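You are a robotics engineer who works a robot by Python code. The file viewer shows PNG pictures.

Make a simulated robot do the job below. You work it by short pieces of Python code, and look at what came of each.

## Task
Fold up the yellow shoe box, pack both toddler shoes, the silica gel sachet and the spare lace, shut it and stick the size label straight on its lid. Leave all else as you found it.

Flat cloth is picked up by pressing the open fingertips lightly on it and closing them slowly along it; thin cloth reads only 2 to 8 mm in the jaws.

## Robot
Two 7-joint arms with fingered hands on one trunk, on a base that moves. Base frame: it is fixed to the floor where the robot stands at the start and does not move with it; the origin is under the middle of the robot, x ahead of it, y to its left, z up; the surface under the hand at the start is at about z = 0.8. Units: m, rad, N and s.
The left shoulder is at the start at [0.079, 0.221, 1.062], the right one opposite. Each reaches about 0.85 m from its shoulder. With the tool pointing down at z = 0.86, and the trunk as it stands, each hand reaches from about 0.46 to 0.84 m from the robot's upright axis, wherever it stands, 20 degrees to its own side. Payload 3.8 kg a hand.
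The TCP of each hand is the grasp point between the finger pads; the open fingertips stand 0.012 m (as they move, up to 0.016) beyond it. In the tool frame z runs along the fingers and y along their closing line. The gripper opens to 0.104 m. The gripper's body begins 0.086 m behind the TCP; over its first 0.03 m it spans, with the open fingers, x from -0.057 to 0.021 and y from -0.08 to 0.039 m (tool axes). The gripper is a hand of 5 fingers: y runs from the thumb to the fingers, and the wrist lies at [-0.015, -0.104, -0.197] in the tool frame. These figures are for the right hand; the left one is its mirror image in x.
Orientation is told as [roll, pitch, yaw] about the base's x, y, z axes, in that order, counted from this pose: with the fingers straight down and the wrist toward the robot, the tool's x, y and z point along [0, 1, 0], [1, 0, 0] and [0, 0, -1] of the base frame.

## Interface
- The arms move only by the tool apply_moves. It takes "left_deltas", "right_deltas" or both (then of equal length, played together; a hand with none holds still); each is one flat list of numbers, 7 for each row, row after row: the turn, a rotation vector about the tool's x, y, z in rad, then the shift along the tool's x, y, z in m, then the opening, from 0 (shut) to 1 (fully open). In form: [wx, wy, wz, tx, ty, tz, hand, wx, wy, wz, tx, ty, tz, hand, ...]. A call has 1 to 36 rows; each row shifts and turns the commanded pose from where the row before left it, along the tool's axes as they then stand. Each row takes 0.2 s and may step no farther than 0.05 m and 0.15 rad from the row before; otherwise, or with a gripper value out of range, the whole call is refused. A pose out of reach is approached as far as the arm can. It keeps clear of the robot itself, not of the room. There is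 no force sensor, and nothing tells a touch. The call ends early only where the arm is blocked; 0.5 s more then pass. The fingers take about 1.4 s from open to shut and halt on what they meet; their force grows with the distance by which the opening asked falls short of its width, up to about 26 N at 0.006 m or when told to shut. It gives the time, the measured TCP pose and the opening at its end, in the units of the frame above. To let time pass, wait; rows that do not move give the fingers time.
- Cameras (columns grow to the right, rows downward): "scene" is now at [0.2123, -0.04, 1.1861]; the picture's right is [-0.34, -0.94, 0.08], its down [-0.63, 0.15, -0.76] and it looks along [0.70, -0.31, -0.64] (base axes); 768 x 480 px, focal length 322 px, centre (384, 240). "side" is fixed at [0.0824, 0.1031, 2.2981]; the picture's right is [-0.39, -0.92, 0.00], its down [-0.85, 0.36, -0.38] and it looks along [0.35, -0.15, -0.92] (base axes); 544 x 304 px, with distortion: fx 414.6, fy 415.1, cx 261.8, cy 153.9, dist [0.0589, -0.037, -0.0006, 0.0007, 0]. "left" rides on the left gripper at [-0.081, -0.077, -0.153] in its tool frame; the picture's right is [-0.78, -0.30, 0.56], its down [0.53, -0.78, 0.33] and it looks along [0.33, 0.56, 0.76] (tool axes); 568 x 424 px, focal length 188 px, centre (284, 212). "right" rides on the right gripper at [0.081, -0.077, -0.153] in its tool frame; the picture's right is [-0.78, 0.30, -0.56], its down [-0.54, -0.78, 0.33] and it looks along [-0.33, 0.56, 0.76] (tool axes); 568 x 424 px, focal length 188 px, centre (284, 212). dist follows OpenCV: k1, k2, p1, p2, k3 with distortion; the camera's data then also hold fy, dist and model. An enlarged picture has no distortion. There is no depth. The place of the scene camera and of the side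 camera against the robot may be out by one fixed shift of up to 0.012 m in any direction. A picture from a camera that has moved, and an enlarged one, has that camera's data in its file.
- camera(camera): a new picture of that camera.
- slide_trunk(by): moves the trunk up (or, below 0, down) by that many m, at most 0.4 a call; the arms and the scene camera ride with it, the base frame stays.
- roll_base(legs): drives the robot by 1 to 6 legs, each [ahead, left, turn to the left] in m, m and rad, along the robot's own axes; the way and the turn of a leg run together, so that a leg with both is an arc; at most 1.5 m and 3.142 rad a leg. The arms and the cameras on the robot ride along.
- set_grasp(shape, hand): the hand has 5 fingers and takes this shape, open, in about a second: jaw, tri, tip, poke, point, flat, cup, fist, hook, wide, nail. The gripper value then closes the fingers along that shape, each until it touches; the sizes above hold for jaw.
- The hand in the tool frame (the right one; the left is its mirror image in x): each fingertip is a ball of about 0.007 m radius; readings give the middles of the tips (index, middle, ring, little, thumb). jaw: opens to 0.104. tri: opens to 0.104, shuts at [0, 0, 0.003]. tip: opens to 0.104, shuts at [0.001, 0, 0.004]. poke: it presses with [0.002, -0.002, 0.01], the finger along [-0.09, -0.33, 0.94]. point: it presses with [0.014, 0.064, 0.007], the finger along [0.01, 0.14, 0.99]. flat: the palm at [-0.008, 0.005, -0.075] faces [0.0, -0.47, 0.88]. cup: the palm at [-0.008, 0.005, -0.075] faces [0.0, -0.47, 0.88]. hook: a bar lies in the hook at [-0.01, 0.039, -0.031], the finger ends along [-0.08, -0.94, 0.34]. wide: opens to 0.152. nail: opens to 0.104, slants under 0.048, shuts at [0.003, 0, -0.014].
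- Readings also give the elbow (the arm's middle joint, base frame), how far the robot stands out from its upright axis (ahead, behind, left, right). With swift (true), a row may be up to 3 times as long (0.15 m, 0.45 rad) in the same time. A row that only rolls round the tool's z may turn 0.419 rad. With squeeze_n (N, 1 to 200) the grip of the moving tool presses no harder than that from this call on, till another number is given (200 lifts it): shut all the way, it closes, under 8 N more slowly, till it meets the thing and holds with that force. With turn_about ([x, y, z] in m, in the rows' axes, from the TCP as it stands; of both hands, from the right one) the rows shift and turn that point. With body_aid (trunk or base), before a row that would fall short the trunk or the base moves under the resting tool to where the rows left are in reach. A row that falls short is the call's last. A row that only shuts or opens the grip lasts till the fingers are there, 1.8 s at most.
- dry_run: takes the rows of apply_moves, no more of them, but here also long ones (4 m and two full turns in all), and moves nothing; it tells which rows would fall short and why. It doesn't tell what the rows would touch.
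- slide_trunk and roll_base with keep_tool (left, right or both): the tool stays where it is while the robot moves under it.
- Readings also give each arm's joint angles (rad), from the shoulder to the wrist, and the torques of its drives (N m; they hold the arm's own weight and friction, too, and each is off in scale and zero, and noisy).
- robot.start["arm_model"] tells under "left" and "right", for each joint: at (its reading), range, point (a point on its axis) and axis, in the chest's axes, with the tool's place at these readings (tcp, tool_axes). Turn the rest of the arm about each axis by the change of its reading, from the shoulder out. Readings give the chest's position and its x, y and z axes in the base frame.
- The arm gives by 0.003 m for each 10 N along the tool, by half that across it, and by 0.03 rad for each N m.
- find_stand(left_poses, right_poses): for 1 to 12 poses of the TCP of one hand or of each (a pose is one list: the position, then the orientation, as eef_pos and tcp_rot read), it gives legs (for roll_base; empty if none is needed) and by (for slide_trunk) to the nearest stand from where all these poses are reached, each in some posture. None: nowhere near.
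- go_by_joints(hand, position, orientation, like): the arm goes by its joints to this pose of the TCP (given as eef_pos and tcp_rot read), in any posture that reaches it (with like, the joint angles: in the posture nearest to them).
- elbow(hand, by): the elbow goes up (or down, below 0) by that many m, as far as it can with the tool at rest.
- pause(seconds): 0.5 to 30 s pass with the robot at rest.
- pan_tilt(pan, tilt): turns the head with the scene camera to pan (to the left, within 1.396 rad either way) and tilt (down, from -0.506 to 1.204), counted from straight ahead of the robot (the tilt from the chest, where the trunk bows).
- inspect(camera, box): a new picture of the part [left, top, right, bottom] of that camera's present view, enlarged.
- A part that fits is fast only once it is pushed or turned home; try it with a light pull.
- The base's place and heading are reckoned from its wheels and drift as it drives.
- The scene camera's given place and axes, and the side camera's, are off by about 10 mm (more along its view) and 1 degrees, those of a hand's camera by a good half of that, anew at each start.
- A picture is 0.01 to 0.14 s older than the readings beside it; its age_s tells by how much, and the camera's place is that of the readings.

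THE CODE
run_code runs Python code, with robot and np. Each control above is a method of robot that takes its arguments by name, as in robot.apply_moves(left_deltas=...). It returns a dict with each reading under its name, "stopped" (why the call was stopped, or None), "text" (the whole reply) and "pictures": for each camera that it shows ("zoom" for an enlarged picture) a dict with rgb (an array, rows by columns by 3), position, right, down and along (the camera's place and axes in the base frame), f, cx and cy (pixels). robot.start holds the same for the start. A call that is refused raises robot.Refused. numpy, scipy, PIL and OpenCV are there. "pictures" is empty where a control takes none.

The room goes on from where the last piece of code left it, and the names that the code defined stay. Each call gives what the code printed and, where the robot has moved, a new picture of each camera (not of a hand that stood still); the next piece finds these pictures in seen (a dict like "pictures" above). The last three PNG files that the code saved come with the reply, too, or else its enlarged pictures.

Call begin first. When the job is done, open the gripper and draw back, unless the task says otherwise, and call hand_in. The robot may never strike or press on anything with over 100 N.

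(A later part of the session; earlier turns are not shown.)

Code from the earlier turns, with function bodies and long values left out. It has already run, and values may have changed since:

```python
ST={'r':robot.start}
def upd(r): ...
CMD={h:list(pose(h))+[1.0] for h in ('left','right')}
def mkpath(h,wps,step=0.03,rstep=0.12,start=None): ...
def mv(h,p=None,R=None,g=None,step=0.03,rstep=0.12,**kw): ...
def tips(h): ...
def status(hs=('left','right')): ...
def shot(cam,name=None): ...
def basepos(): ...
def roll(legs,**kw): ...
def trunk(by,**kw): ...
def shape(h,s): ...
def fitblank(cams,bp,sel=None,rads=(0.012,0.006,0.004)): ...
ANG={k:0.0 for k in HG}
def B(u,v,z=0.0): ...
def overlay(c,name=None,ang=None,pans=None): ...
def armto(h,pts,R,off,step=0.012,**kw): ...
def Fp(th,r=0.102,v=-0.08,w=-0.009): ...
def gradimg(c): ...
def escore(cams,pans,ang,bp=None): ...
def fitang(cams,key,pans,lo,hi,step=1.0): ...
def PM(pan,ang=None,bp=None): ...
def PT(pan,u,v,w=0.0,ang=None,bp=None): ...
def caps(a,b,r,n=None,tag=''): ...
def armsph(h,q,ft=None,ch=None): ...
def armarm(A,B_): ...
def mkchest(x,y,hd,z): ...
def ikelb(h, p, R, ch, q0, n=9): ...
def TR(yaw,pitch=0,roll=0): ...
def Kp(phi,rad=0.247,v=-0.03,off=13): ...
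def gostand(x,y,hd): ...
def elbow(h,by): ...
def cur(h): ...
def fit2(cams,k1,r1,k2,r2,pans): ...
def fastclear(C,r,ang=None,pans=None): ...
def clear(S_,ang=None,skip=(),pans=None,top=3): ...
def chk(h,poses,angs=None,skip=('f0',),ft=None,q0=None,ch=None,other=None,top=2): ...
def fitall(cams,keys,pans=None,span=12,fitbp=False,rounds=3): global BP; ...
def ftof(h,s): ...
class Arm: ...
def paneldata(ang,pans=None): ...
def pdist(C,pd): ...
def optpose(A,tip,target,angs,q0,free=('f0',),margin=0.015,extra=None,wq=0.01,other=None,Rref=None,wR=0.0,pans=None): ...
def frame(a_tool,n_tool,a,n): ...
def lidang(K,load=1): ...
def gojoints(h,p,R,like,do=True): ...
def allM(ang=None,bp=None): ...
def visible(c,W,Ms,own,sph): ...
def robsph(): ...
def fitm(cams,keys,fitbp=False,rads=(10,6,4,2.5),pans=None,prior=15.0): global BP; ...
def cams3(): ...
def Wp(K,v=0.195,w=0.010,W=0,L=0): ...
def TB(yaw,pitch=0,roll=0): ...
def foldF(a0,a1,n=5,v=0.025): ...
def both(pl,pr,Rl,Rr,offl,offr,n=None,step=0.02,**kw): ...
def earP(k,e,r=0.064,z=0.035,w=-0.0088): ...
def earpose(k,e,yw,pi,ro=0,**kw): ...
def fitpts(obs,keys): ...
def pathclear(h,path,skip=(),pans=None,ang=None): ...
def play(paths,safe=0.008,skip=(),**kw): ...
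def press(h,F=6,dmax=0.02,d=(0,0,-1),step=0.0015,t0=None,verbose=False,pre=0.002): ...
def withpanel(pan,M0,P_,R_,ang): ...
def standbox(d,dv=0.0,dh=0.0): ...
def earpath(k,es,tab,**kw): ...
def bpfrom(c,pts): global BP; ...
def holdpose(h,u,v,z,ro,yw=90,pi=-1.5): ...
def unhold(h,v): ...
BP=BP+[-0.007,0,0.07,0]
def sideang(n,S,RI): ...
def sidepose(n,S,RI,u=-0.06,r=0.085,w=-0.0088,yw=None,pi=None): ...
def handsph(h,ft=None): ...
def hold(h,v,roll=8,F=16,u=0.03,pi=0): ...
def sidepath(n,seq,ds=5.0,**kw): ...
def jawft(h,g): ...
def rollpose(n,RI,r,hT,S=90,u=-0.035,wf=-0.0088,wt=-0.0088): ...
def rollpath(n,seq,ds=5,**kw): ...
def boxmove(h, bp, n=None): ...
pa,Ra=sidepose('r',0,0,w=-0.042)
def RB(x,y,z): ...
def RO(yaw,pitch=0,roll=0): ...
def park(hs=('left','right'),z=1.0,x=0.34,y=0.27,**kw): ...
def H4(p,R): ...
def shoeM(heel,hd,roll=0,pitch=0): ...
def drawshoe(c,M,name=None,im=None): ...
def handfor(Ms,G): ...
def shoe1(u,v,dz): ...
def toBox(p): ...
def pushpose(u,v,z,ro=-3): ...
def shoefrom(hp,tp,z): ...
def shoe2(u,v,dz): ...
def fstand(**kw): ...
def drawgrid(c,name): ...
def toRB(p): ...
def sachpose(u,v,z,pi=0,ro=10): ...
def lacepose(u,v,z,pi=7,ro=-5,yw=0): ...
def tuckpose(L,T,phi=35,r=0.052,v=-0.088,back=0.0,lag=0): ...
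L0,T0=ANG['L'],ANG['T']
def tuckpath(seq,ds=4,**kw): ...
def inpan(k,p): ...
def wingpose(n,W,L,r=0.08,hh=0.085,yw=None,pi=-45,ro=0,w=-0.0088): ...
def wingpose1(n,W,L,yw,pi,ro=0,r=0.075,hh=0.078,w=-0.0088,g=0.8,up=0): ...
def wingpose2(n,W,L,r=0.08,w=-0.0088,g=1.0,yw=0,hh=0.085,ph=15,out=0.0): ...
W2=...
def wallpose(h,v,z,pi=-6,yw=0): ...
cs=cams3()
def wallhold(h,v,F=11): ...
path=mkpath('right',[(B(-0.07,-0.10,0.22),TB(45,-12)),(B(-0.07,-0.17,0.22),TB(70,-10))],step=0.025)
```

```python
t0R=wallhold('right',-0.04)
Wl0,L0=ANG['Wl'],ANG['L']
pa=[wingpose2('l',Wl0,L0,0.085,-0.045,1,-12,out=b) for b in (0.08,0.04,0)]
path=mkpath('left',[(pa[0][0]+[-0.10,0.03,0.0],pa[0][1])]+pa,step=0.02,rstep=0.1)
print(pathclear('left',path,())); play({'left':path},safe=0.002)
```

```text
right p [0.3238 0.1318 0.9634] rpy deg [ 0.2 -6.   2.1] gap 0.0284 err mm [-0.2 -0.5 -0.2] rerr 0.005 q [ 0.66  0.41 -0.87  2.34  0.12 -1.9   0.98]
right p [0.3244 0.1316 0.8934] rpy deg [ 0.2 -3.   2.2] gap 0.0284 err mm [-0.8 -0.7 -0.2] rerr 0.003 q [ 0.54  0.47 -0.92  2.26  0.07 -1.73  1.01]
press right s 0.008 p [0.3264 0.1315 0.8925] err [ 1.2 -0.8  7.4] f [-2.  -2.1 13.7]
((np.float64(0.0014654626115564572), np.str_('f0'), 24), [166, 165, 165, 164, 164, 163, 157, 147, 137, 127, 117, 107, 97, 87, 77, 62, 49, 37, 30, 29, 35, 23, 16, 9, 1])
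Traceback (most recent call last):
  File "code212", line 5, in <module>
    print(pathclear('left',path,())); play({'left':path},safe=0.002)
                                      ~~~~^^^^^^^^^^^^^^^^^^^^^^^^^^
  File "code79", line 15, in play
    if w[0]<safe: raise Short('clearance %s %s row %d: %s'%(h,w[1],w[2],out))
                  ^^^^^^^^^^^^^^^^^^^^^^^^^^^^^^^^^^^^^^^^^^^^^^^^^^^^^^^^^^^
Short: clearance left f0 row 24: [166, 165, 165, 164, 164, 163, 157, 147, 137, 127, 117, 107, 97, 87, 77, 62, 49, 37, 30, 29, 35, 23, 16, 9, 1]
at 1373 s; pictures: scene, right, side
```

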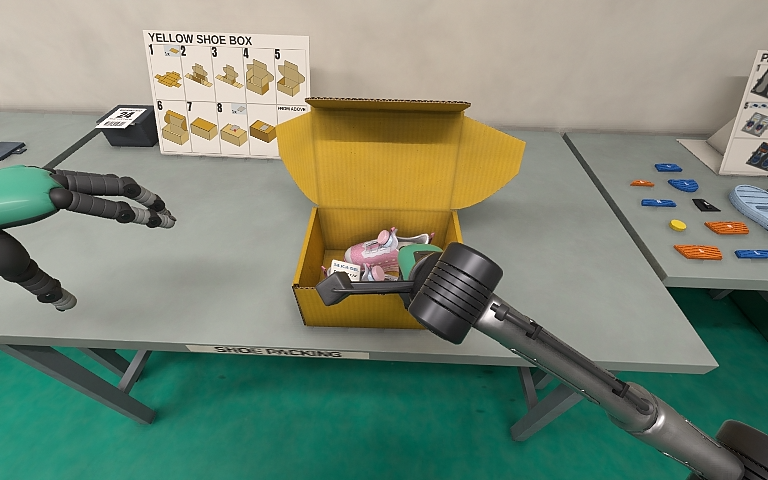

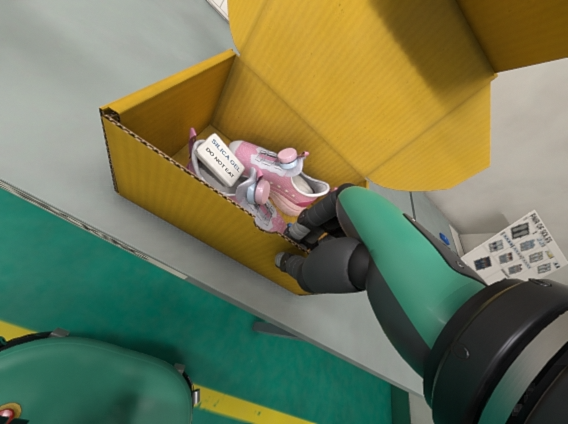

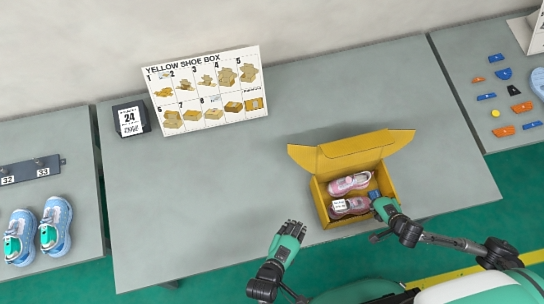

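```python
cs=cams3(); fitm(cs,['L','T','K','F','Wl','Wr'],True,rads=(10,6,4,2.5))
Wl0,L0=ANG['Wl'],ANG['L']
pa=[wingpose2('l',Wl0,L0,0.085,-0.048,1,-12,out=b) for b in (0.08,0.04,0)]
path=mkpath('left',[(pa[0][0]+[-0.10,0.03,0.0],pa[0][1])]+pa,step=0.02,rstep=0.1)
play({'left':path},safe=0.0)
def wingpath(n,seq,ds=5):
    out=[]
    for a,b in zip(seq[:-1],seq[1:]):
        a=np.array(a,float);b=np.array(b,float); m=max(1,int(np.ceil(max(abs(b[0]-a[0])/ds,abs(b[3]-a[3])/0.008))))
        for t in np.linspace(0,1,m+1)[1:]: out.append(wingpose2(n,*(a+(b-a)*t)))
    return out
W2=[(Wl0,L0,0.085,-0.048,1,-12),(Wl0,L0,0.086,-0.03,1,-12),(-20,-4,0.084,-0.018,1,-8),(5,2,0.083,-0.010,1,0)]
play({'left':mkpath('left',wingpath('l',W2))},safe=None)
cs=cams3(); ANG.update(Wl=0,L=0); fitm(cs,['L','T','Wl','K'],True,rads=(20,14,10,6,4,2.5)); overlay(cs[0],'o.png')
```

```text
{'L': '-11.5±0.3', 'T': '71.1±0.2', 'K': '88.1±0.1', 'F': '89.0±0.2', 'Wl': '-39.3±0.4', 'Wr': '1.1±0.4'} BP [0.4111 0.1742 0.0139] n 1698 med 0.29
Traceback (most recent call last):
  File "code213", line 5, in <module>
    play({'left':path},safe=0.0)
    ~~~~^^^^^^^^^^^^^^^^^^^^^^^^
  File "code79", line 16, in play
    return _play(paths,**kw)
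  File "code23", line 11, in play
    if bad: raise Short('dry run (chunk %d): %s'%(i,bad))
            ^^^^^^^^^^^^^^^^^^^^^^^^^^^^^^^^^^^^^^^^^^^^^
Short: dry run (chunk 0): {'left hand would fall short': 'row 21 (row 21: the arm is stretched; short by 0.008 m and 0.0 rad; another posture of the arm reaches the last pose; with body_aid the robot looks for a place from which the rows are in reach)'}
at 1373 s; pictures: scene, side
```

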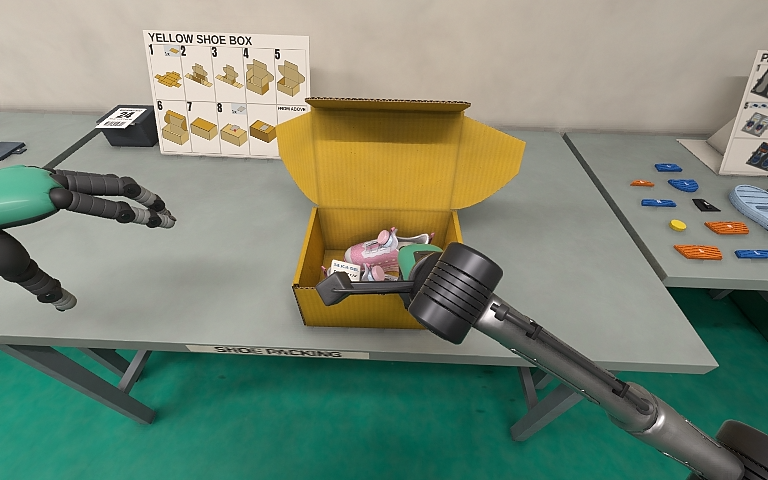

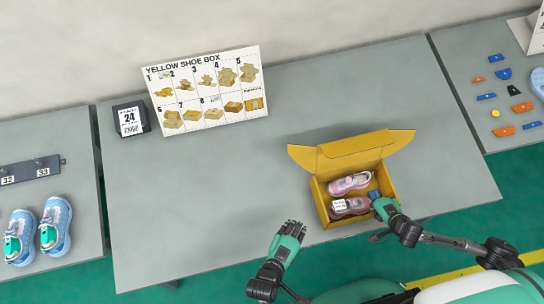

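```python
pa=[wingpose2('l',Wl0,L0,0.088,-0.044,1,-4,out=b) for b in (0.06,0.03,0)]
path=mkpath('left',[(pa[0][0]+[-0.10,0.04,0.0],pa[0][1]),(pa[0][0]+[-0.02,0.0,0.0],pa[0][1])]+pa[1:],step=0.02,rstep=0.1)
print(pathclear('left',path,()))
play({'left':path},safe=-0.002)
def wingpath(n,seq,ds=5):
    out=[]
    for a,b in zip(seq[:-1],seq[1:]):
        a=np.array(a,float);b=np.array(b,float); m=max(1,int(np.ceil(max(abs(b[0]-a[0])/ds,abs(b[3]-a[3])/0.008))))
        for t in np.linspace(0,1,m+1)[1:]: out.append(wingpose2(n,*(a+(b-a)*t)))
    return out
W2=[(Wl0,L0,0.088,-0.044,1,-4),(Wl0,L0,0.086,-0.03,1,-6),(-20,-4,0.084,-0.018,1,-6),(5,2,0.083,-0.010,1,0)]
play({'left':mkpath('left',wingpath('l',W2))},safe=None)
cs=cams3(); ANG.update(Wl=0,L=0); fitm(cs,['L','T','Wl','K'],True,rads=(20,14,10,6,4,2.5)); overlay(cs[0],'o.png')
```

```text
((np.float64(-0.0028714238316433216), np.str_('f0'), 23), [165, 164, 163, 162, 161, 160, 159, 151, 141, 131, 121, 111, 101, 91, 81, 63, 47, 30, 15, 6, 5, 8, 4, -2])
Traceback (most recent call last):
  File "code214", line 4, in <module>
    play({'left':path},safe=-0.002)
    ~~~~^^^^^^^^^^^^^^^^^^^^^^^^^^^
  File "code79", line 15, in play
    if w[0]<safe: raise Short('clearance %s %s row %d: %s'%(h,w[1],w[2],out))
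                  ^^^^^^^^^^^^^^^^^^^^^^^^^^^^^^^^^^^^^^^^^^^^^^^^^^^^^^^^^^^
Short: clearance left f0 row 23: [165, 164, 163, 162, 161, 160, 159, 151, 141, 131, 121, 111, 101, 91, 81, 63, 47, 30, 15, 6, 5, 8, 4, -2]
at 1373 s; pictures: none, as the robot has not moved
```

```python
play({'left':path},safe=-0.004)
def wingpath(n,seq,ds=5):
    out=[]
    for a,b in zip(seq[:-1],seq[1:]):
        a=np.array(a,float);b=np.array(b,float); m=max(1,int(np.ceil(max(abs(b[0]-a[0])/ds,abs(b[3]-a[3])/0.008))))
        for t in np.linspace(0,1,m+1)[1:]: out.append(wingpose2(n,*(a+(b-a)*t)))
    return out
shot('left','a.png')
W2=[(Wl0,L0,0.088,-0.044,1,-4),(Wl0,L0,0.086,-0.03,1,-6),(-20,-4,0.084,-0.018,1,-6),(5,2,0.083,-0.010,1,0)]
play({'left':mkpath('left',wingpath('l',W2))},safe=None)
cs=cams3(); ANG.update(Wl=0,L=0); fitm(cs,['L','T','Wl','K'],True,rads=(20,14,10,6,4,2.5)); overlay(cs[0],'o.png')
```

```text
left p [0.5478 0.3401 0.9917] rpy deg [-75.1   8.8  -3.1] gap 0.1042 err mm [-1.4 -0.6  1.5] rerr 0.007 q [ 0.78  0.25  0.09  1.11  1.32 -1.33  0.32]
left p [0.4417 0.3764 1.0036] rpy deg [-74.8  -1.7   0.7] gap 0.1005 err mm [-0.8 -2.1  1.2] rerr 0.003 q [ 0.35  0.25  0.31  1.69  1.41 -1.35  0.32]
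{'L': '-7.3±0.2', 'T': '73.8±0.2', 'Wl': '19.8±0.2', 'K': '88.8±0.1'} BP [0.4114 0.1737 0.0119] n 1614 med 0.18
at 1382 s; pictures: scene, left, side, a.png, o.png
```

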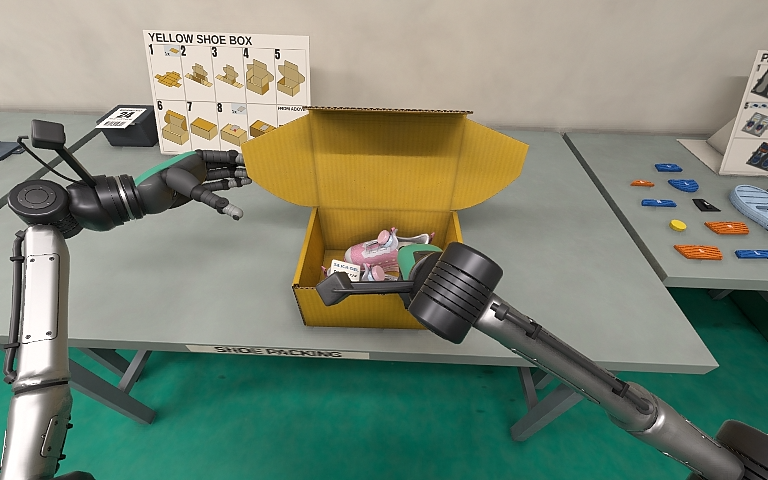

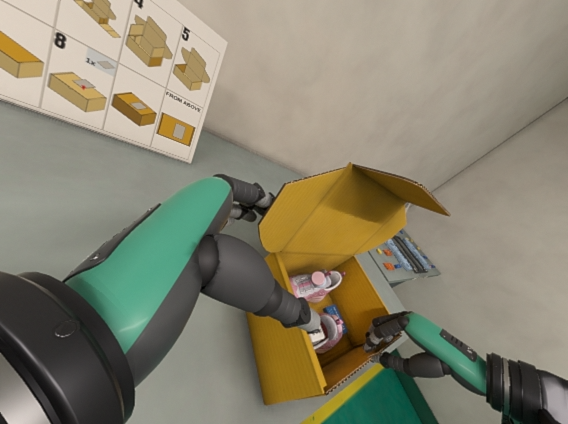

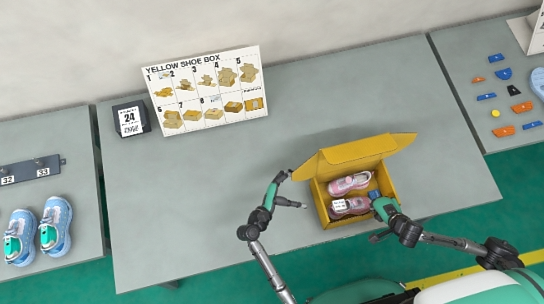

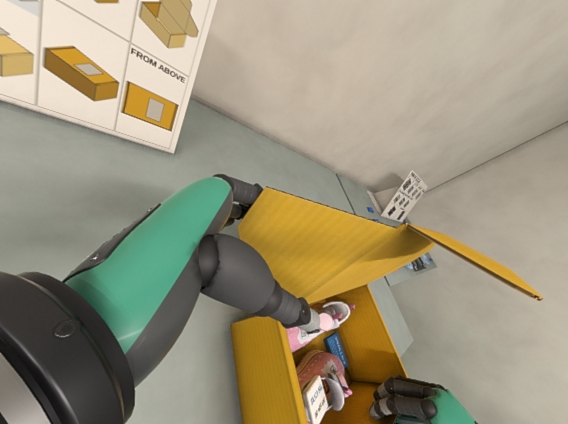

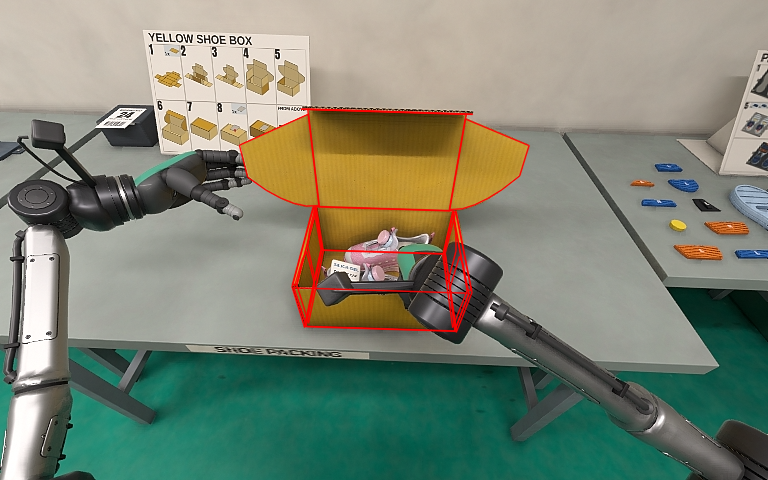

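```python
for t in tips('left')[:3]: print(inpan('Wl',t))
W2=[(22,-7,0.083,-0.010,1,0),(60,-8,0.08,-0.009,1,0),(90,-10,0.078,-0.009,1,0),(120,-12,0.078,-0.009,1,6)]
wp=wingpath('l',W2)
# keep the thumb clear of the other hand
for w_ in (wp[-7],wp[-1]): chk('left',[w_[:2]],skip=('f0','f1','f2','f3'),other=cur('right'))
play({'left':mkpath('left',wp)},safe=None)
cs=cams3(); ANG.update(Wl=120,L=-12); fitm(cs,['L','T','Wl','K'],True,rads=(14,10,6,4,2.5)); overlay(cs[0],'o.png')
for t in tips('left')[:3]: print(inpan('Wl',t))
```

```text
[ 0.2932  0.1986 -0.0102]
[ 0.2796  0.199  -0.0203]
[ 0.2652  0.205  -0.0275]
0 e0 [ 0.2   0.2   0.22  2.05  1.25 -1.37  0.7 ] [('palm/Wl', 60), ('th/Sl', 107)] ('th/cam', 92)
0 e0 [ 0.17  0.13  0.09  2.14  1.03 -1.26  0.86] [('palm/Wl', 68), ('palm/T', 86)] ('th/cam', 71)
left p [0.3888 0.2553 1.0286] rpy deg [-74.9   9.2   6.6] gap 0.1019 err mm [-2.5 -1.3  0.6] rerr 0.008 q [ 0.16  0.26  0.04  2.15  1.08 -1.17  0.92]
{'L': '-13.1±0.2', 'T': '73.6±0.2', 'Wl': '116.6±0.2', 'K': '88.1±0.1'} BP [ 0.414   0.1713 -0.0153] n 1333 med 0.06
[ 0.2909  0.2109 -0.0111]
[ 0.2753  0.2038 -0.0118]
[ 0.2603  0.1978 -0.0178]
at 1387 s; pictures: scene, left, side, o.png
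```

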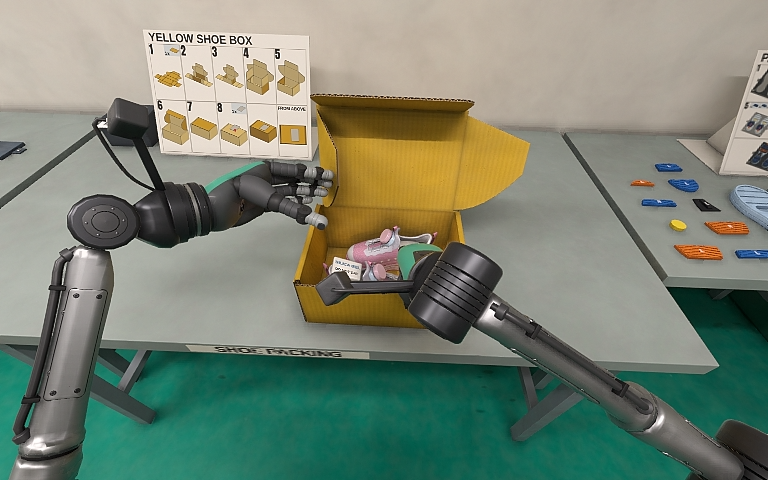

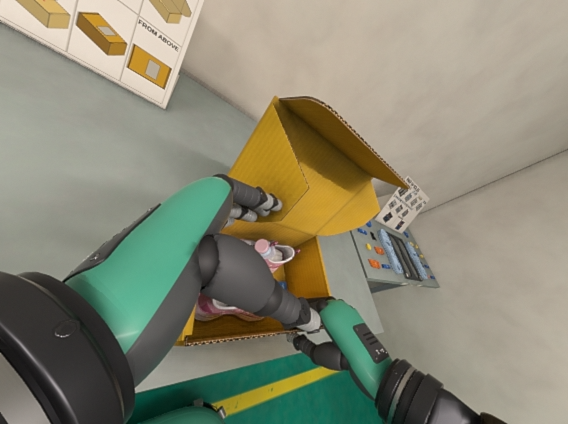

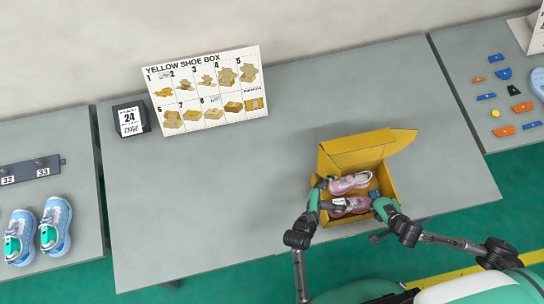

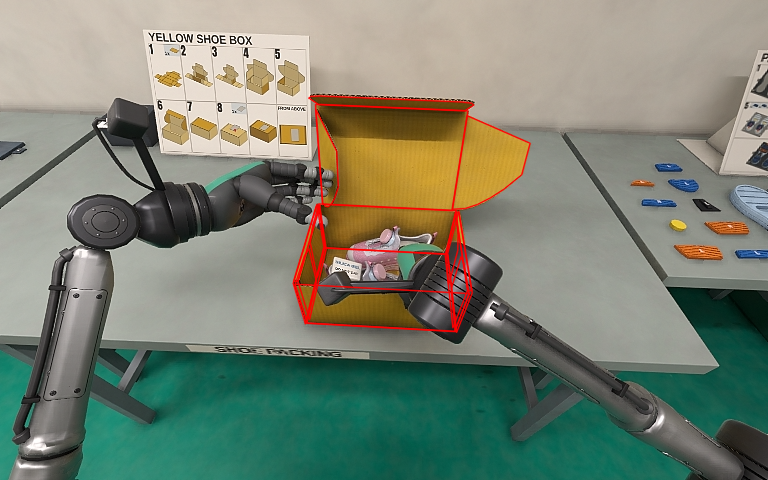

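```python
W2=[(118,-13,0.076,-0.009,1,8),(128,-13.5,0.072,-0.009,1,12)]
play({'left':mkpath('left',wingpath('l',W2,3))},safe=None)
cs=cams3(); ANG.update(Wl=125); fitm(cs,['L','T','Wl','K'],True,rads=(10,6,4,2.5))
play({'left':mkpath('left',wingpath('l',[(128,-13.5,0.072,-0.009,1,12),(75,-12,0.075,-0.012,1,0)],6))},safe=None); upd(robot.pause(seconds=1.0))
cs=cams3(); ANG.update(Wl=92); fitm(cs,['L','T','Wl','K'],True,rads=(14,10,6,4,2.5)); overlay(cs[0],'o.png')
```

```text
left p [0.4104 0.2412 1.0299] rpy deg [-74.9  10.6  10.9] gap 0.1009 err mm [-1.1 -1.4  1.5] rerr 0.005 q [ 0.2   0.22 -0.02  2.14  0.93 -1.13  1.03]
{'L': '-18.8±0.2', 'T': '73.8±0.1', 'Wl': '125.1±0.2', 'K': '88.3±0.1'} BP [ 0.414   0.1713 -0.0163] n 1334 med 0.11
left p [0.4017 0.3227 1.0294] rpy deg [-75.1   9.3  -0.9] gap 0.1017 err mm [-0.3 -0.1  1.6] rerr 0.006 q [ 0.27  0.37  0.16  1.94  1.38 -1.31  0.71]
{'L': '-14.8±0.2', 'T': '71.1±0.2', 'Wl': '85.2±0.3', 'K': '88.2±0.1'} BP [ 0.414   0.1711 -0.0171] n 1429 med 0.27
at 1392 s; pictures: scene, left, side, o.png
```

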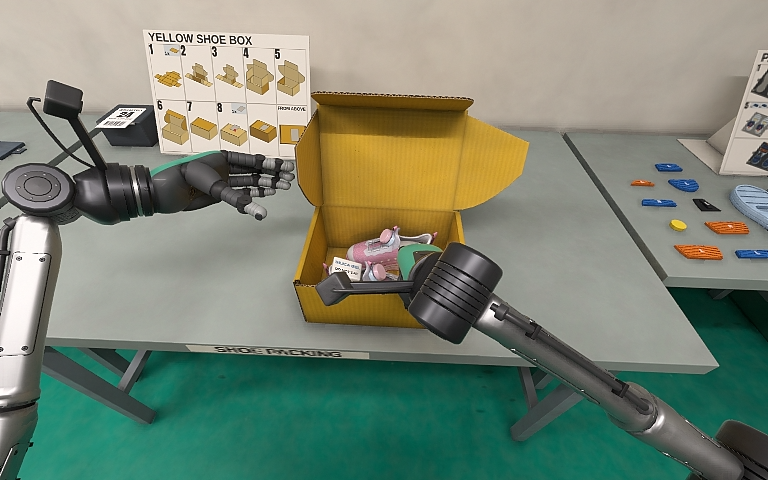

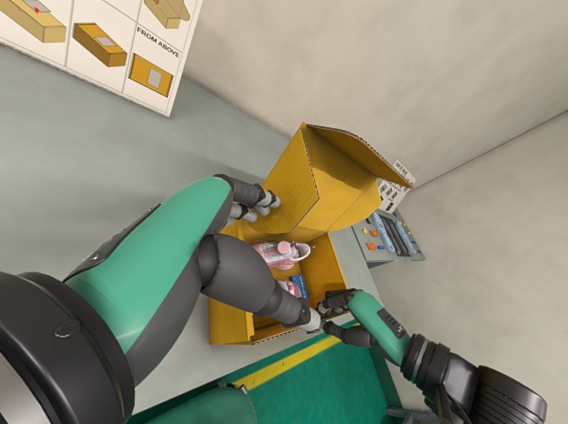

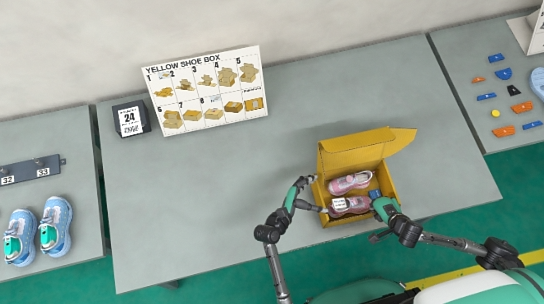

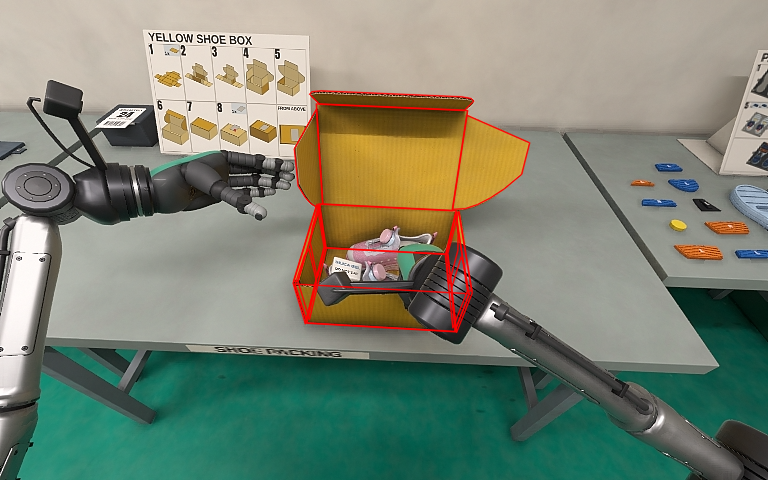

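```python
play({'left':mkpath('left',wingpath('l',[(75,-14,0.075,-0.012,1,0),(100,-15,0.075,-0.009,1,4),(129,-17,0.072,-0.009,1,12)],4))},safe=None); upd(robot.pause(seconds=1.5))
cs=cams3(); ANG.update(Wl=127,L=-19); fitm(cs,['L','T','Wl','K'],True,rads=(10,6,4,2.5))
play({'left':mkpath('left',wingpath('l',[(129,-17,0.072,-0.009,1,12),(75,-14,0.075,-0.012,1,0)],6))},safe=None); upd(robot.pause(seconds=1.0))
cs=cams3(); ANG.update(Wl=90,L=-15); fitm(cs,['L','T','Wl','K'],True,rads=(14,10,6,4,2.5)); overlay(cs[0],'o.png')
```

```text
left p [0.4185 0.2409 1.0359] rpy deg [-75.1  13.1  10.8] gap 0.1031 err mm [-0.4 -0.4  2.8] rerr 0.009 q [ 0.25  0.25 -0.05  2.12  0.94 -1.15  1.1 ]
{'L': '-15.9±0.2', 'T': '72.3±0.2', 'Wl': '125.7±0.2', 'K': '88.4±0.1'} BP [ 0.4175  0.1699 -0.0478] n 1302 med 0.3
left p [0.4119 0.3208 1.0319] rpy deg [-75.2  10.8  -2.9] gap 0.1031 err mm [-1.8 -0.8  1. ] rerr 0.008 q [ 0.33  0.39  0.13  1.87  1.41 -1.33  0.72]
{'L': '-15.2±0.3', 'T': '71.2±0.2', 'Wl': '94.1±0.2', 'K': '88.7±0.1'} BP [ 0.4185  0.1691 -0.0467] n 1384 med 0.26
at 1400 s; pictures: scene, left, side, o.png
```

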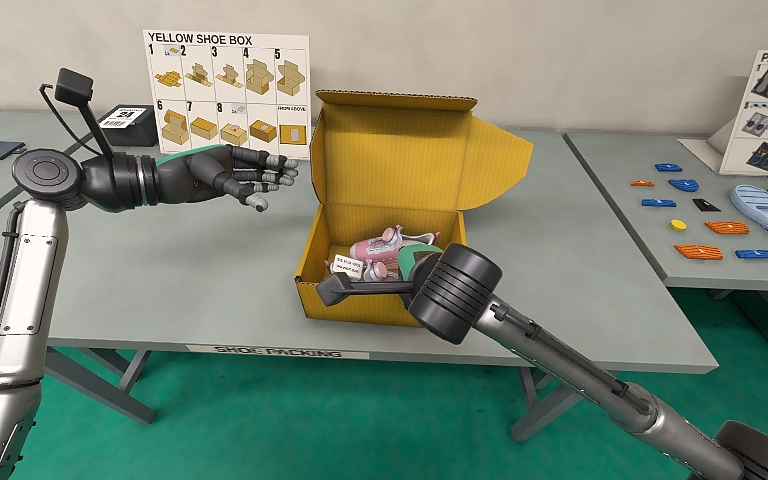

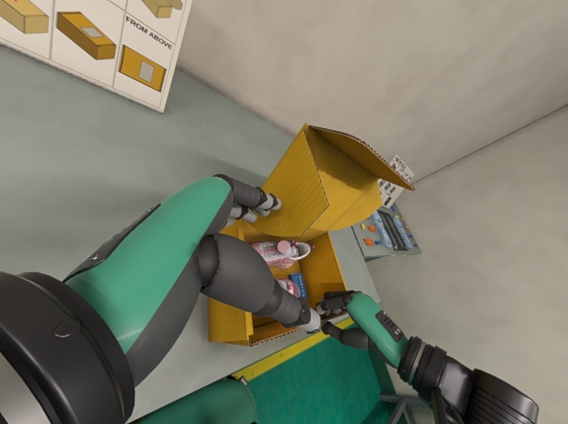

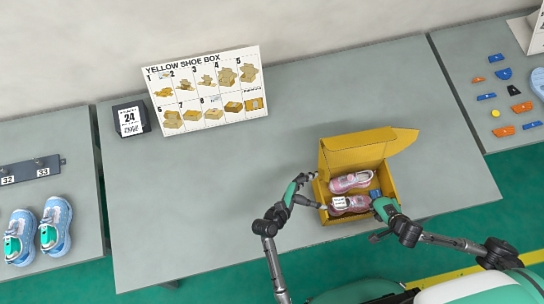

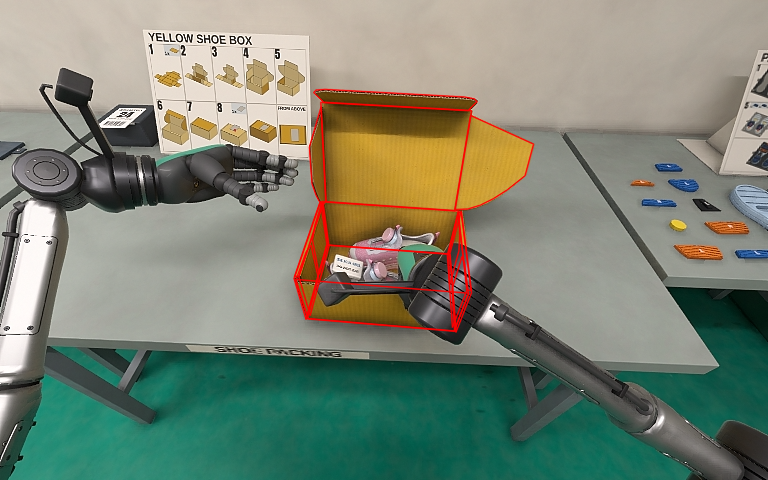

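```python
mv('right',CMD['right'][0]+[0,0,0.007],safe=None,quiet=True); mv('right',g=0.28,safe=None,quiet=True); upd(robot.pause(seconds=0.6))
p_=CMD['right'][0]
play({'right':mkpath('right',[(p_+[0,0,0.07],TB(2,-6),None,0.015),(B(-0.07,-0.08,0.19),TB(40,-8)),(B(-0.04,-0.25,0.20),TB(60,-15),1.0)],step=0.025)},safe=0.002)
p_=CMD['left'][0]
play({'left':mkpath('left',[(p_+[-0.03,0.03,0],None,0.28),(B(-0.04,0.17,0.21),TB(-60,-10)),(B(-0.06,0.10,0.21),TB(-60,-5))],step=0.025)})
cs=cams3(); fitm(cs,['L','T','Wl','Wr','K','F'],True,rads=(10,6,4,2.5))
```

```text
right p [ 0.3685 -0.0809  0.9985] rpy deg [ -0.1 -15.5  57.5] gap 0.0939 err mm [ 1.6 -2.1 -1.2] rerr 0.01 q [ 0.12  1.03  0.17  2.07  1.65 -1.19 -0.59]
Traceback (most recent call last):
  File "code219", line 5, in <module>
    play({'left':mkpath('left',[(p_+[-0.03,0.03,0],None,0.28),(B(-0.04,0.17,0.21),TB(-60,-10)),(B(-0.06,0.10,0.21),TB(-60,-5))],step=0.025)})
    ~~~~^^^^^^^^^^^^^^^^^^^^^^^^^^^^^^^^^^^^^^^^^^^^^^^^^^^^^^^^^^^^^^^^^^^^^^^^^^^^^^^^^^^^^^^^^^^^^^^^^^^^^^^^^^^^^^^^^^^^^^^^^^^^^^^^^^^^^
  File "code79", line 15, in play
    if w[0]<safe: raise Short('clearance %s %s row %d: %s'%(h,w[1],w[2],out))
                  ^^^^^^^^^^^^^^^^^^^^^^^^^^^^^^^^^^^^^^^^^^^^^^^^^^^^^^^^^^^
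Short: clearance left f2 row 16: [40, 56, 52, 48, 43, 39, 35, 30, 26, 23, 20, 17, 16, 13, 10, 8, -6, 3, 26]
at 1408 s; pictures: scene, right, side
```

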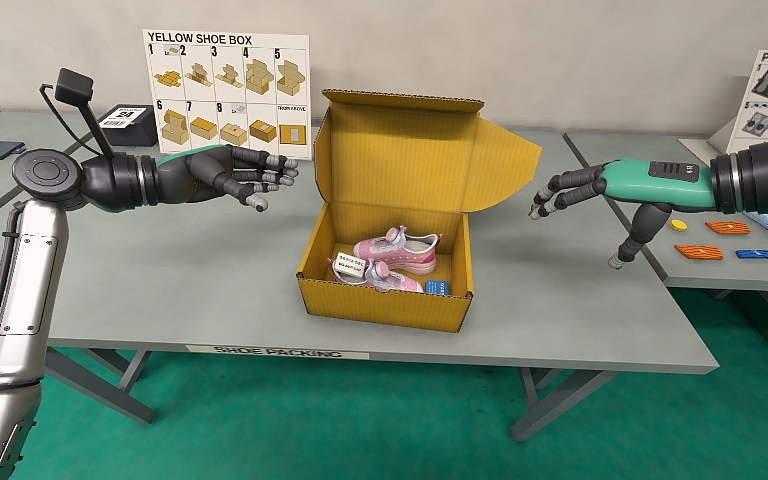

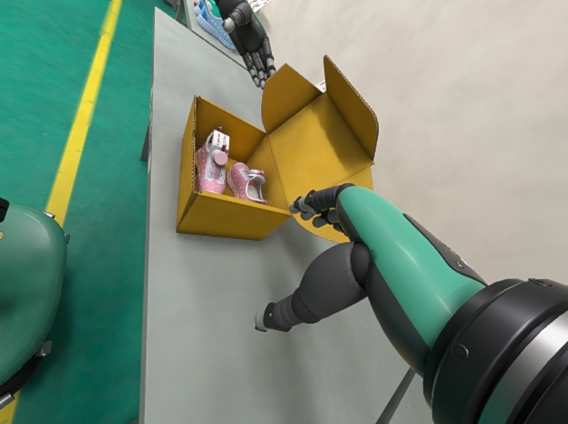

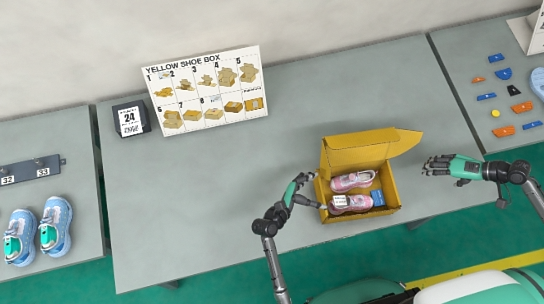

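```python
cs=cams3(); fitm(cs,['L','T','Wl','Wr','K','F'],True,rads=(14,10,6,4,2.5))
p_=CMD['left'][0]
path=mkpath('left',[(p_+[-0.02,0.04,0],None,0.28),(B(-0.06,0.20,0.20),TB(-70,-10)),(B(-0.085,0.11,0.19),TB(-65,-3)),(B(-0.08,0.06,0.18),TB(-60,-3))],step=0.025)
print(pathclear('left',path,())); chk('left',[(x[0],x[1]) for x in path[::4]+path[-1:]])
```

```text
{'L': '-15.4±0.3', 'T': '71.9±0.2', 'Wl': '92.1±0.2', 'Wr': '1.5±0.4', 'K': '89.3±0.2', 'F': '86.3±0.1'} BP [ 0.4219  0.163  -0.0977] n 2084 med 0.46
((np.float64(0.01209116699331406), np.str_('f3'), 18), [50, 69, 66, 62, 59, 55, 52, 49, 46, 44, 42, 42, 40, 39, 38, 36, 35, 23, 12, 19, 37, 46, 50, 51])
0 e0 [ 0.31  0.42  0.18  1.87  1.45 -1.36  0.7 ] [('f1/Wl', 54), ('f2/Wl', 62)] 
1 e0 [ 0.38  0.49  0.17  1.77  1.55 -1.47  0.33] [('f1/Wl', 65), ('f2/Wl', 75)] 
2 e0 [ 0.51  0.54  0.07  1.7   1.57 -1.58 -0.08] [('f1/Wl', 51), ('f2/Wl', 62)] 
3 e0 [ 0.6   0.57 -0.03  1.7   1.53 -1.66 -0.45] [('f1/Wl', 40), ('f2/Wl', 46)] 
4 e0 [ 0.63  0.62 -0.11  1.79  1.47 -1.7  -0.8 ] [('f2/Wl', 35), ('f1/Wl', 42)] 
5 e0 [ 0.64  0.55 -0.31  2.03  1.25 -1.66 -0.46] [('f3/Wl', 38), ('palm/Wl', 48)] 
6 e0 [ 0.65  0.47 -0.43  2.07  1.09 -1.6  -0.3 ] [('th/F', 52), ('th/Sl', 54)]
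at 1410 s; pictures: none, as the robot has not moved
```

```python
play({'left':path[:17]})
standbox(0.485,0.0)
cs=cams3(); fitm(cs,['L','T','Wl','Wr','K','F'],True,rads=(14,10,6,4,2.5))
play({'left':mkpath('left',[(B(-0.09,0.11,0.19),TB(-65,-3)),(B(-0.085,0.06,0.18),TB(-60,-3))],step=0.025)})
assert ST['r']['left_joint angles'][0]>0.3 and ST['r']['left_joint angles'][2]<0
t0L=wallhold('left',0.04,F=13)
cs=cams3(); fitm(cs,['L','T','Wl','Wr','K','F'],True,rads=(10,6,4,2.5))
```

```text
left p [0.3818 0.3665 1.0001] rpy deg [  0.1 -10.  -75.5] gap 0.0293 err mm [ 0.1 -1.4  0.4] rerr 0.003 q [ 0.63  0.62 -0.12  1.8   1.46 -1.7  -0.79]
base [-0.0616  0.2105 -0.0899] None
{'L': '-15.1±0.3', 'T': '72.0±0.2', 'Wl': '92.6±0.2', 'Wr': '2.0±0.4', 'K': '89.1±0.1', 'F': '86.4±0.1'} BP [ 0.421   0.1637 -0.093 ] n 2255 med 0.32
left p [0.3417 0.2312 0.9798] rpy deg [ -0.2  -3.1 -65.7] gap 0.0294 err mm [-0.3 -0.1  0.1] rerr 0.007 q [ 0.56  0.51 -0.44  2.24  0.99 -1.6  -0.11]
left p [0.328  0.2119 0.9637] rpy deg [-0.2 -5.8 -5.3] gap 0.0294 err mm [-0.4 -0.5  0.4] rerr 0.004 q [ 0.49  0.27 -0.8   2.39 -0.08 -1.95  0.8 ]
left p [0.3336 0.2136 0.8932] rpy deg [ 0.1 -3.  -5.4] gap 0.0294 err mm [ 0.7  1.5 -0.2] rerr 0.001 q [ 0.37  0.34 -0.81  2.28 -0.09 -1.75  0.84]
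press left s 0.01 p [0.3332 0.2124 0.8925] err [0.3 0.3 9.6] f [-1.3  2.4 13.8]
{'L': '-15.3±0.3', 'T': '72.0±0.2', 'Wl': '91.9±0.2', 'Wr': '0.8±0.7', 'K': '89.2±0.1', 'F': '85.5±0.1'} BP [ 0.42    0.1636 -0.0909] n 1663 med 0.45
at 1435 s; pictures: scene, right, left, side
```

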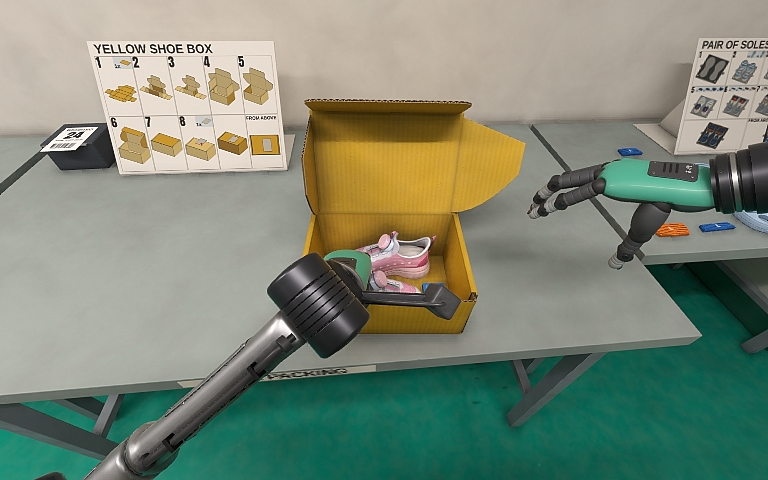

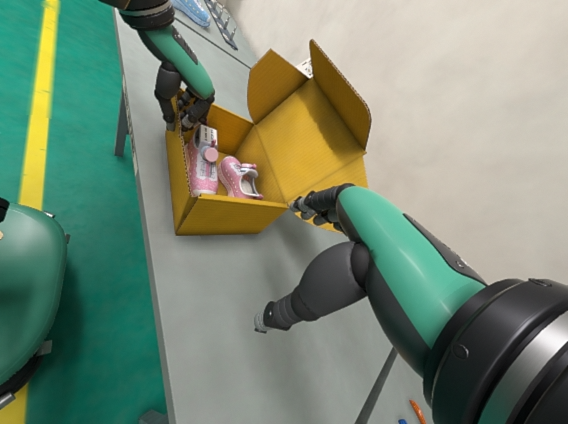

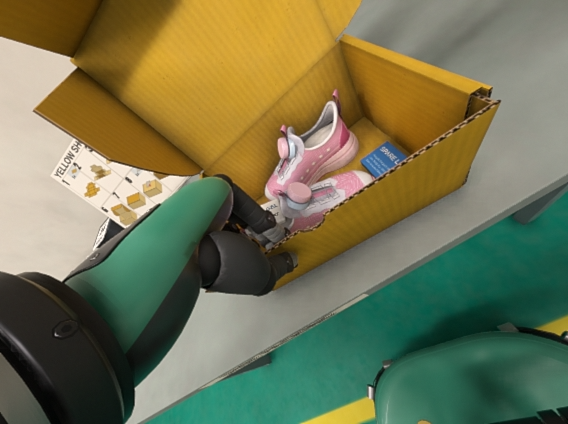

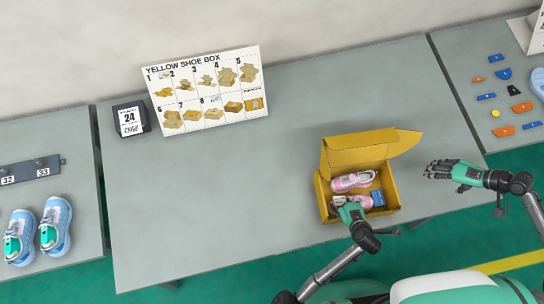

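```python
status(); print(BP,{k:round(v,1) for k,v in ANG.items()})
fw=B(1,0,0)-B(0,0,0)
play({'left':mkpath('left',[(CMD['left'][0]+fw*0.008,None)],step=0.002)},safe=None)
cs=cams3(); ANG['F']=88.5; fitm(cs,['L','T','Wl','Wr','K','F'],True,rads=(10,6,4,2.5))
Wr0,L0=ANG['Wr'],ANG['L']
pa=[wingpose2('r',Wr0,L0,0.085,-0.026,1,0,out=b) for b in (0.07,0.035,0)]
path=mkpath('right',[(pa[0][0]+[-0.07,-0.02,0.0],pa[0][1])]+pa,step=0.02,rstep=0.1)
print(pathclear('right',path,())); chk('right',[(x[0],x[1]) for x in path[::4]+path[-1:]],other=cur('left'))
```

```text
left p [0.3332 0.2124 0.8925] rpy deg [ 0.1 -3.5 -5.7] gap 0.0 err mm [0.3 0.3 9.6] rerr 0.011 q [ 0.36  0.35 -0.82  2.28 -0.1  -1.73  0.84]
right p [ 0.353  -0.0799  0.9997] rpy deg [ -0.2 -15.3  50.1] gap 0.0965 err mm [-0.7  0.1  1.3] rerr 0.002 q [ 0.12  1.03  0.17  2.07  1.65 -1.19 -0.59]
[ 0.42    0.1636 -0.0909  0.8012] {'F': 85.5, 'K': 89.2, 'L': -15.3, 'T': 72.0, 'Fl': 90.3, 'Kl': 90.0, 'Wl': 91.9, 'Sl': 90.3, 'Rl': 90.0, 'Il': 90.0, 'Fr': 89.5, 'Kr': 92.4, 'Wr': 0.8, 'Sr': 89.6, 'Rr': 90.0, 'Ir': 90.0}
left p [0.3384 0.2127 0.8913] rpy deg [-0.1 -3.3 -5.6] gap 0.0 err mm [-2.5  1.4  8.4] rerr 0.008 q [ 0.37  0.34 -0.81  2.26 -0.09 -1.73  0.84]
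{'L': '-15.4±0.3', 'T': '72.4±0.2', 'Wl': '91.8±0.2', 'Wr': '0.9±0.7', 'K': '89.1±0.1', 'F': '88.2±0.1'} BP [ 0.4195  0.1634 -0.0878] n 1658 med 0.47
((np.float64(0.008404524588174974), np.str_('f0'), 24), [83, 79, 75, 72, 69, 67, 65, 65, 66, 65, 65, 66, 66, 67, 69, 71, 73, 60, 50, 43, 42, 28, 18, 13, 8])
0 e0 [ 0.15  1.03  0.14  2.01  1.68 -1.2  -0.55] [('f3/Wr', 84), ('f2/Wr', 86)] ('f0/cam', 201)
1 e0 [ 0.22  1.    0.1   1.85  1.79 -1.22 -0.33] [('f2/Wr', 69), ('f3/Wr', 75)] ('f0/cam', 234)
2 e0 [ 0.26  0.98  0.08  1.72  1.88 -1.22 -0.1 ] [('f2/Wr', 66), ('f1/Wr', 66)] ('th/cam', 247)
3 e0 [ 0.25  0.96  0.09  1.63  1.96 -1.2   0.16] [('f1/Wr', 67), ('f2/Wr', 73)] ('th/cam', 249)
4 e0 [ 0.22  0.95  0.1   1.58  2.02 -1.14  0.44] [('f1/Wr', 75), ('f2/Wr', 83)] ('th/cam', 256)
5 e0 [ 0.58  0.86 -0.18  1.36  1.94 -1.13  0.44] [('f1/Wr', 46), ('f2/Wr', 55)] ('upper/cam', 256)
6 e0 [ 0.52  0.81 -0.25  1.52  1.85 -0.98  0.54] [('f1/Wr', 9), ('f2/Wr', 19)] ('th/cam', 222)
7 e0 [ 0.52  0.81 -0.25  1.52  1.85 -0.98  0.54] [('f1/Wr', 9), ('f2/Wr', 19)] ('th/cam', 222)
at 1438 s; pictures: scene, left, side
```

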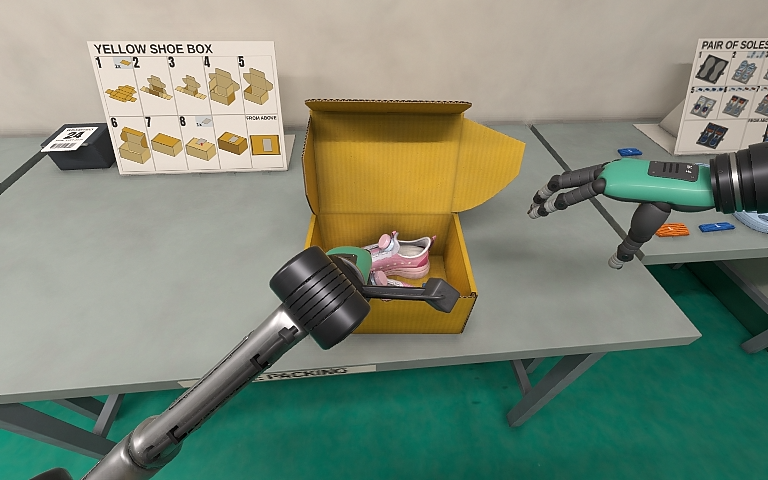

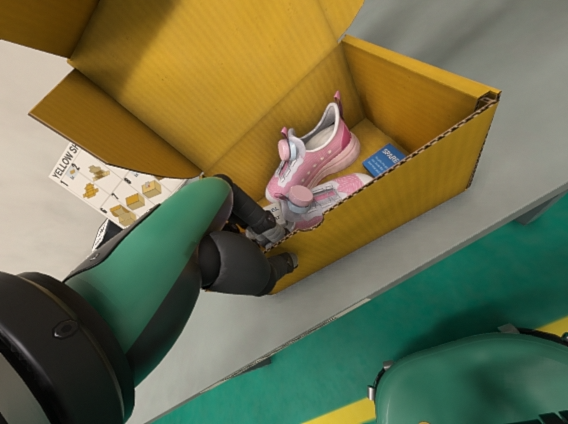

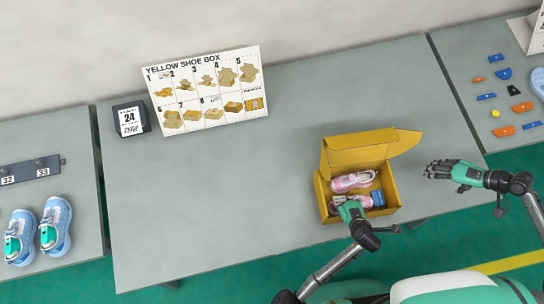

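```python
mv('left',CMD['left'][0]+fw*0.002,safe=None,quiet=True)
play({'right':path},safe=0.002)
W2=[(Wr0,L0,0.085,-0.026,1,0),(Wr0+5,L0+1,0.084,-0.012,1,0),(30,-9,0.082,-0.009,1,0),(60,-9,0.08,-0.009,1,0)]
play({'right':mkpath('right',wingpath('r',W2))},safe=None)
cs=cams3(); ANG.update(Wr=60,L=-9); fitm(cs,['L','T','Wr','Wl','K'],True,rads=(20,14,10,6,4,2.5)); overlay(cs[0],'o.png')
for t in tips('right')[:3]: print(inpan('Wr',t))
```

```text
right p [ 0.4795 -0.0485  1.0073] rpy deg [74.9 12.1 -5.1] gap 0.0965 err mm [-0.9  0.   1.2] rerr 0.004 q [ 0.5   0.79 -0.21  1.54  1.81 -1.    0.56]
right p [ 0.3873 -0.0032  1.022 ] rpy deg [75.2  7.3 -5.3] gap 0.098 err mm [ 1.1 -0.7  0.7] rerr 0.007 q [ 0.04  0.9   0.04  2.02  1.81 -0.79  0.64]
{'L': '-6.8±0.3', 'T': '72.3±0.3', 'Wr': '58.7±0.2', 'Wl': '92.2±0.2', 'K': '89.5±0.2'} BP [ 0.4203  0.1636 -0.082 ] n 1437 med 0.43
[ 0.2985 -0.1941 -0.0087]
[ 0.2826 -0.1953 -0.0122]
[ 0.2676 -0.199  -0.0201]
at 1452 s; pictures: scene, right, left, side, o.png
```

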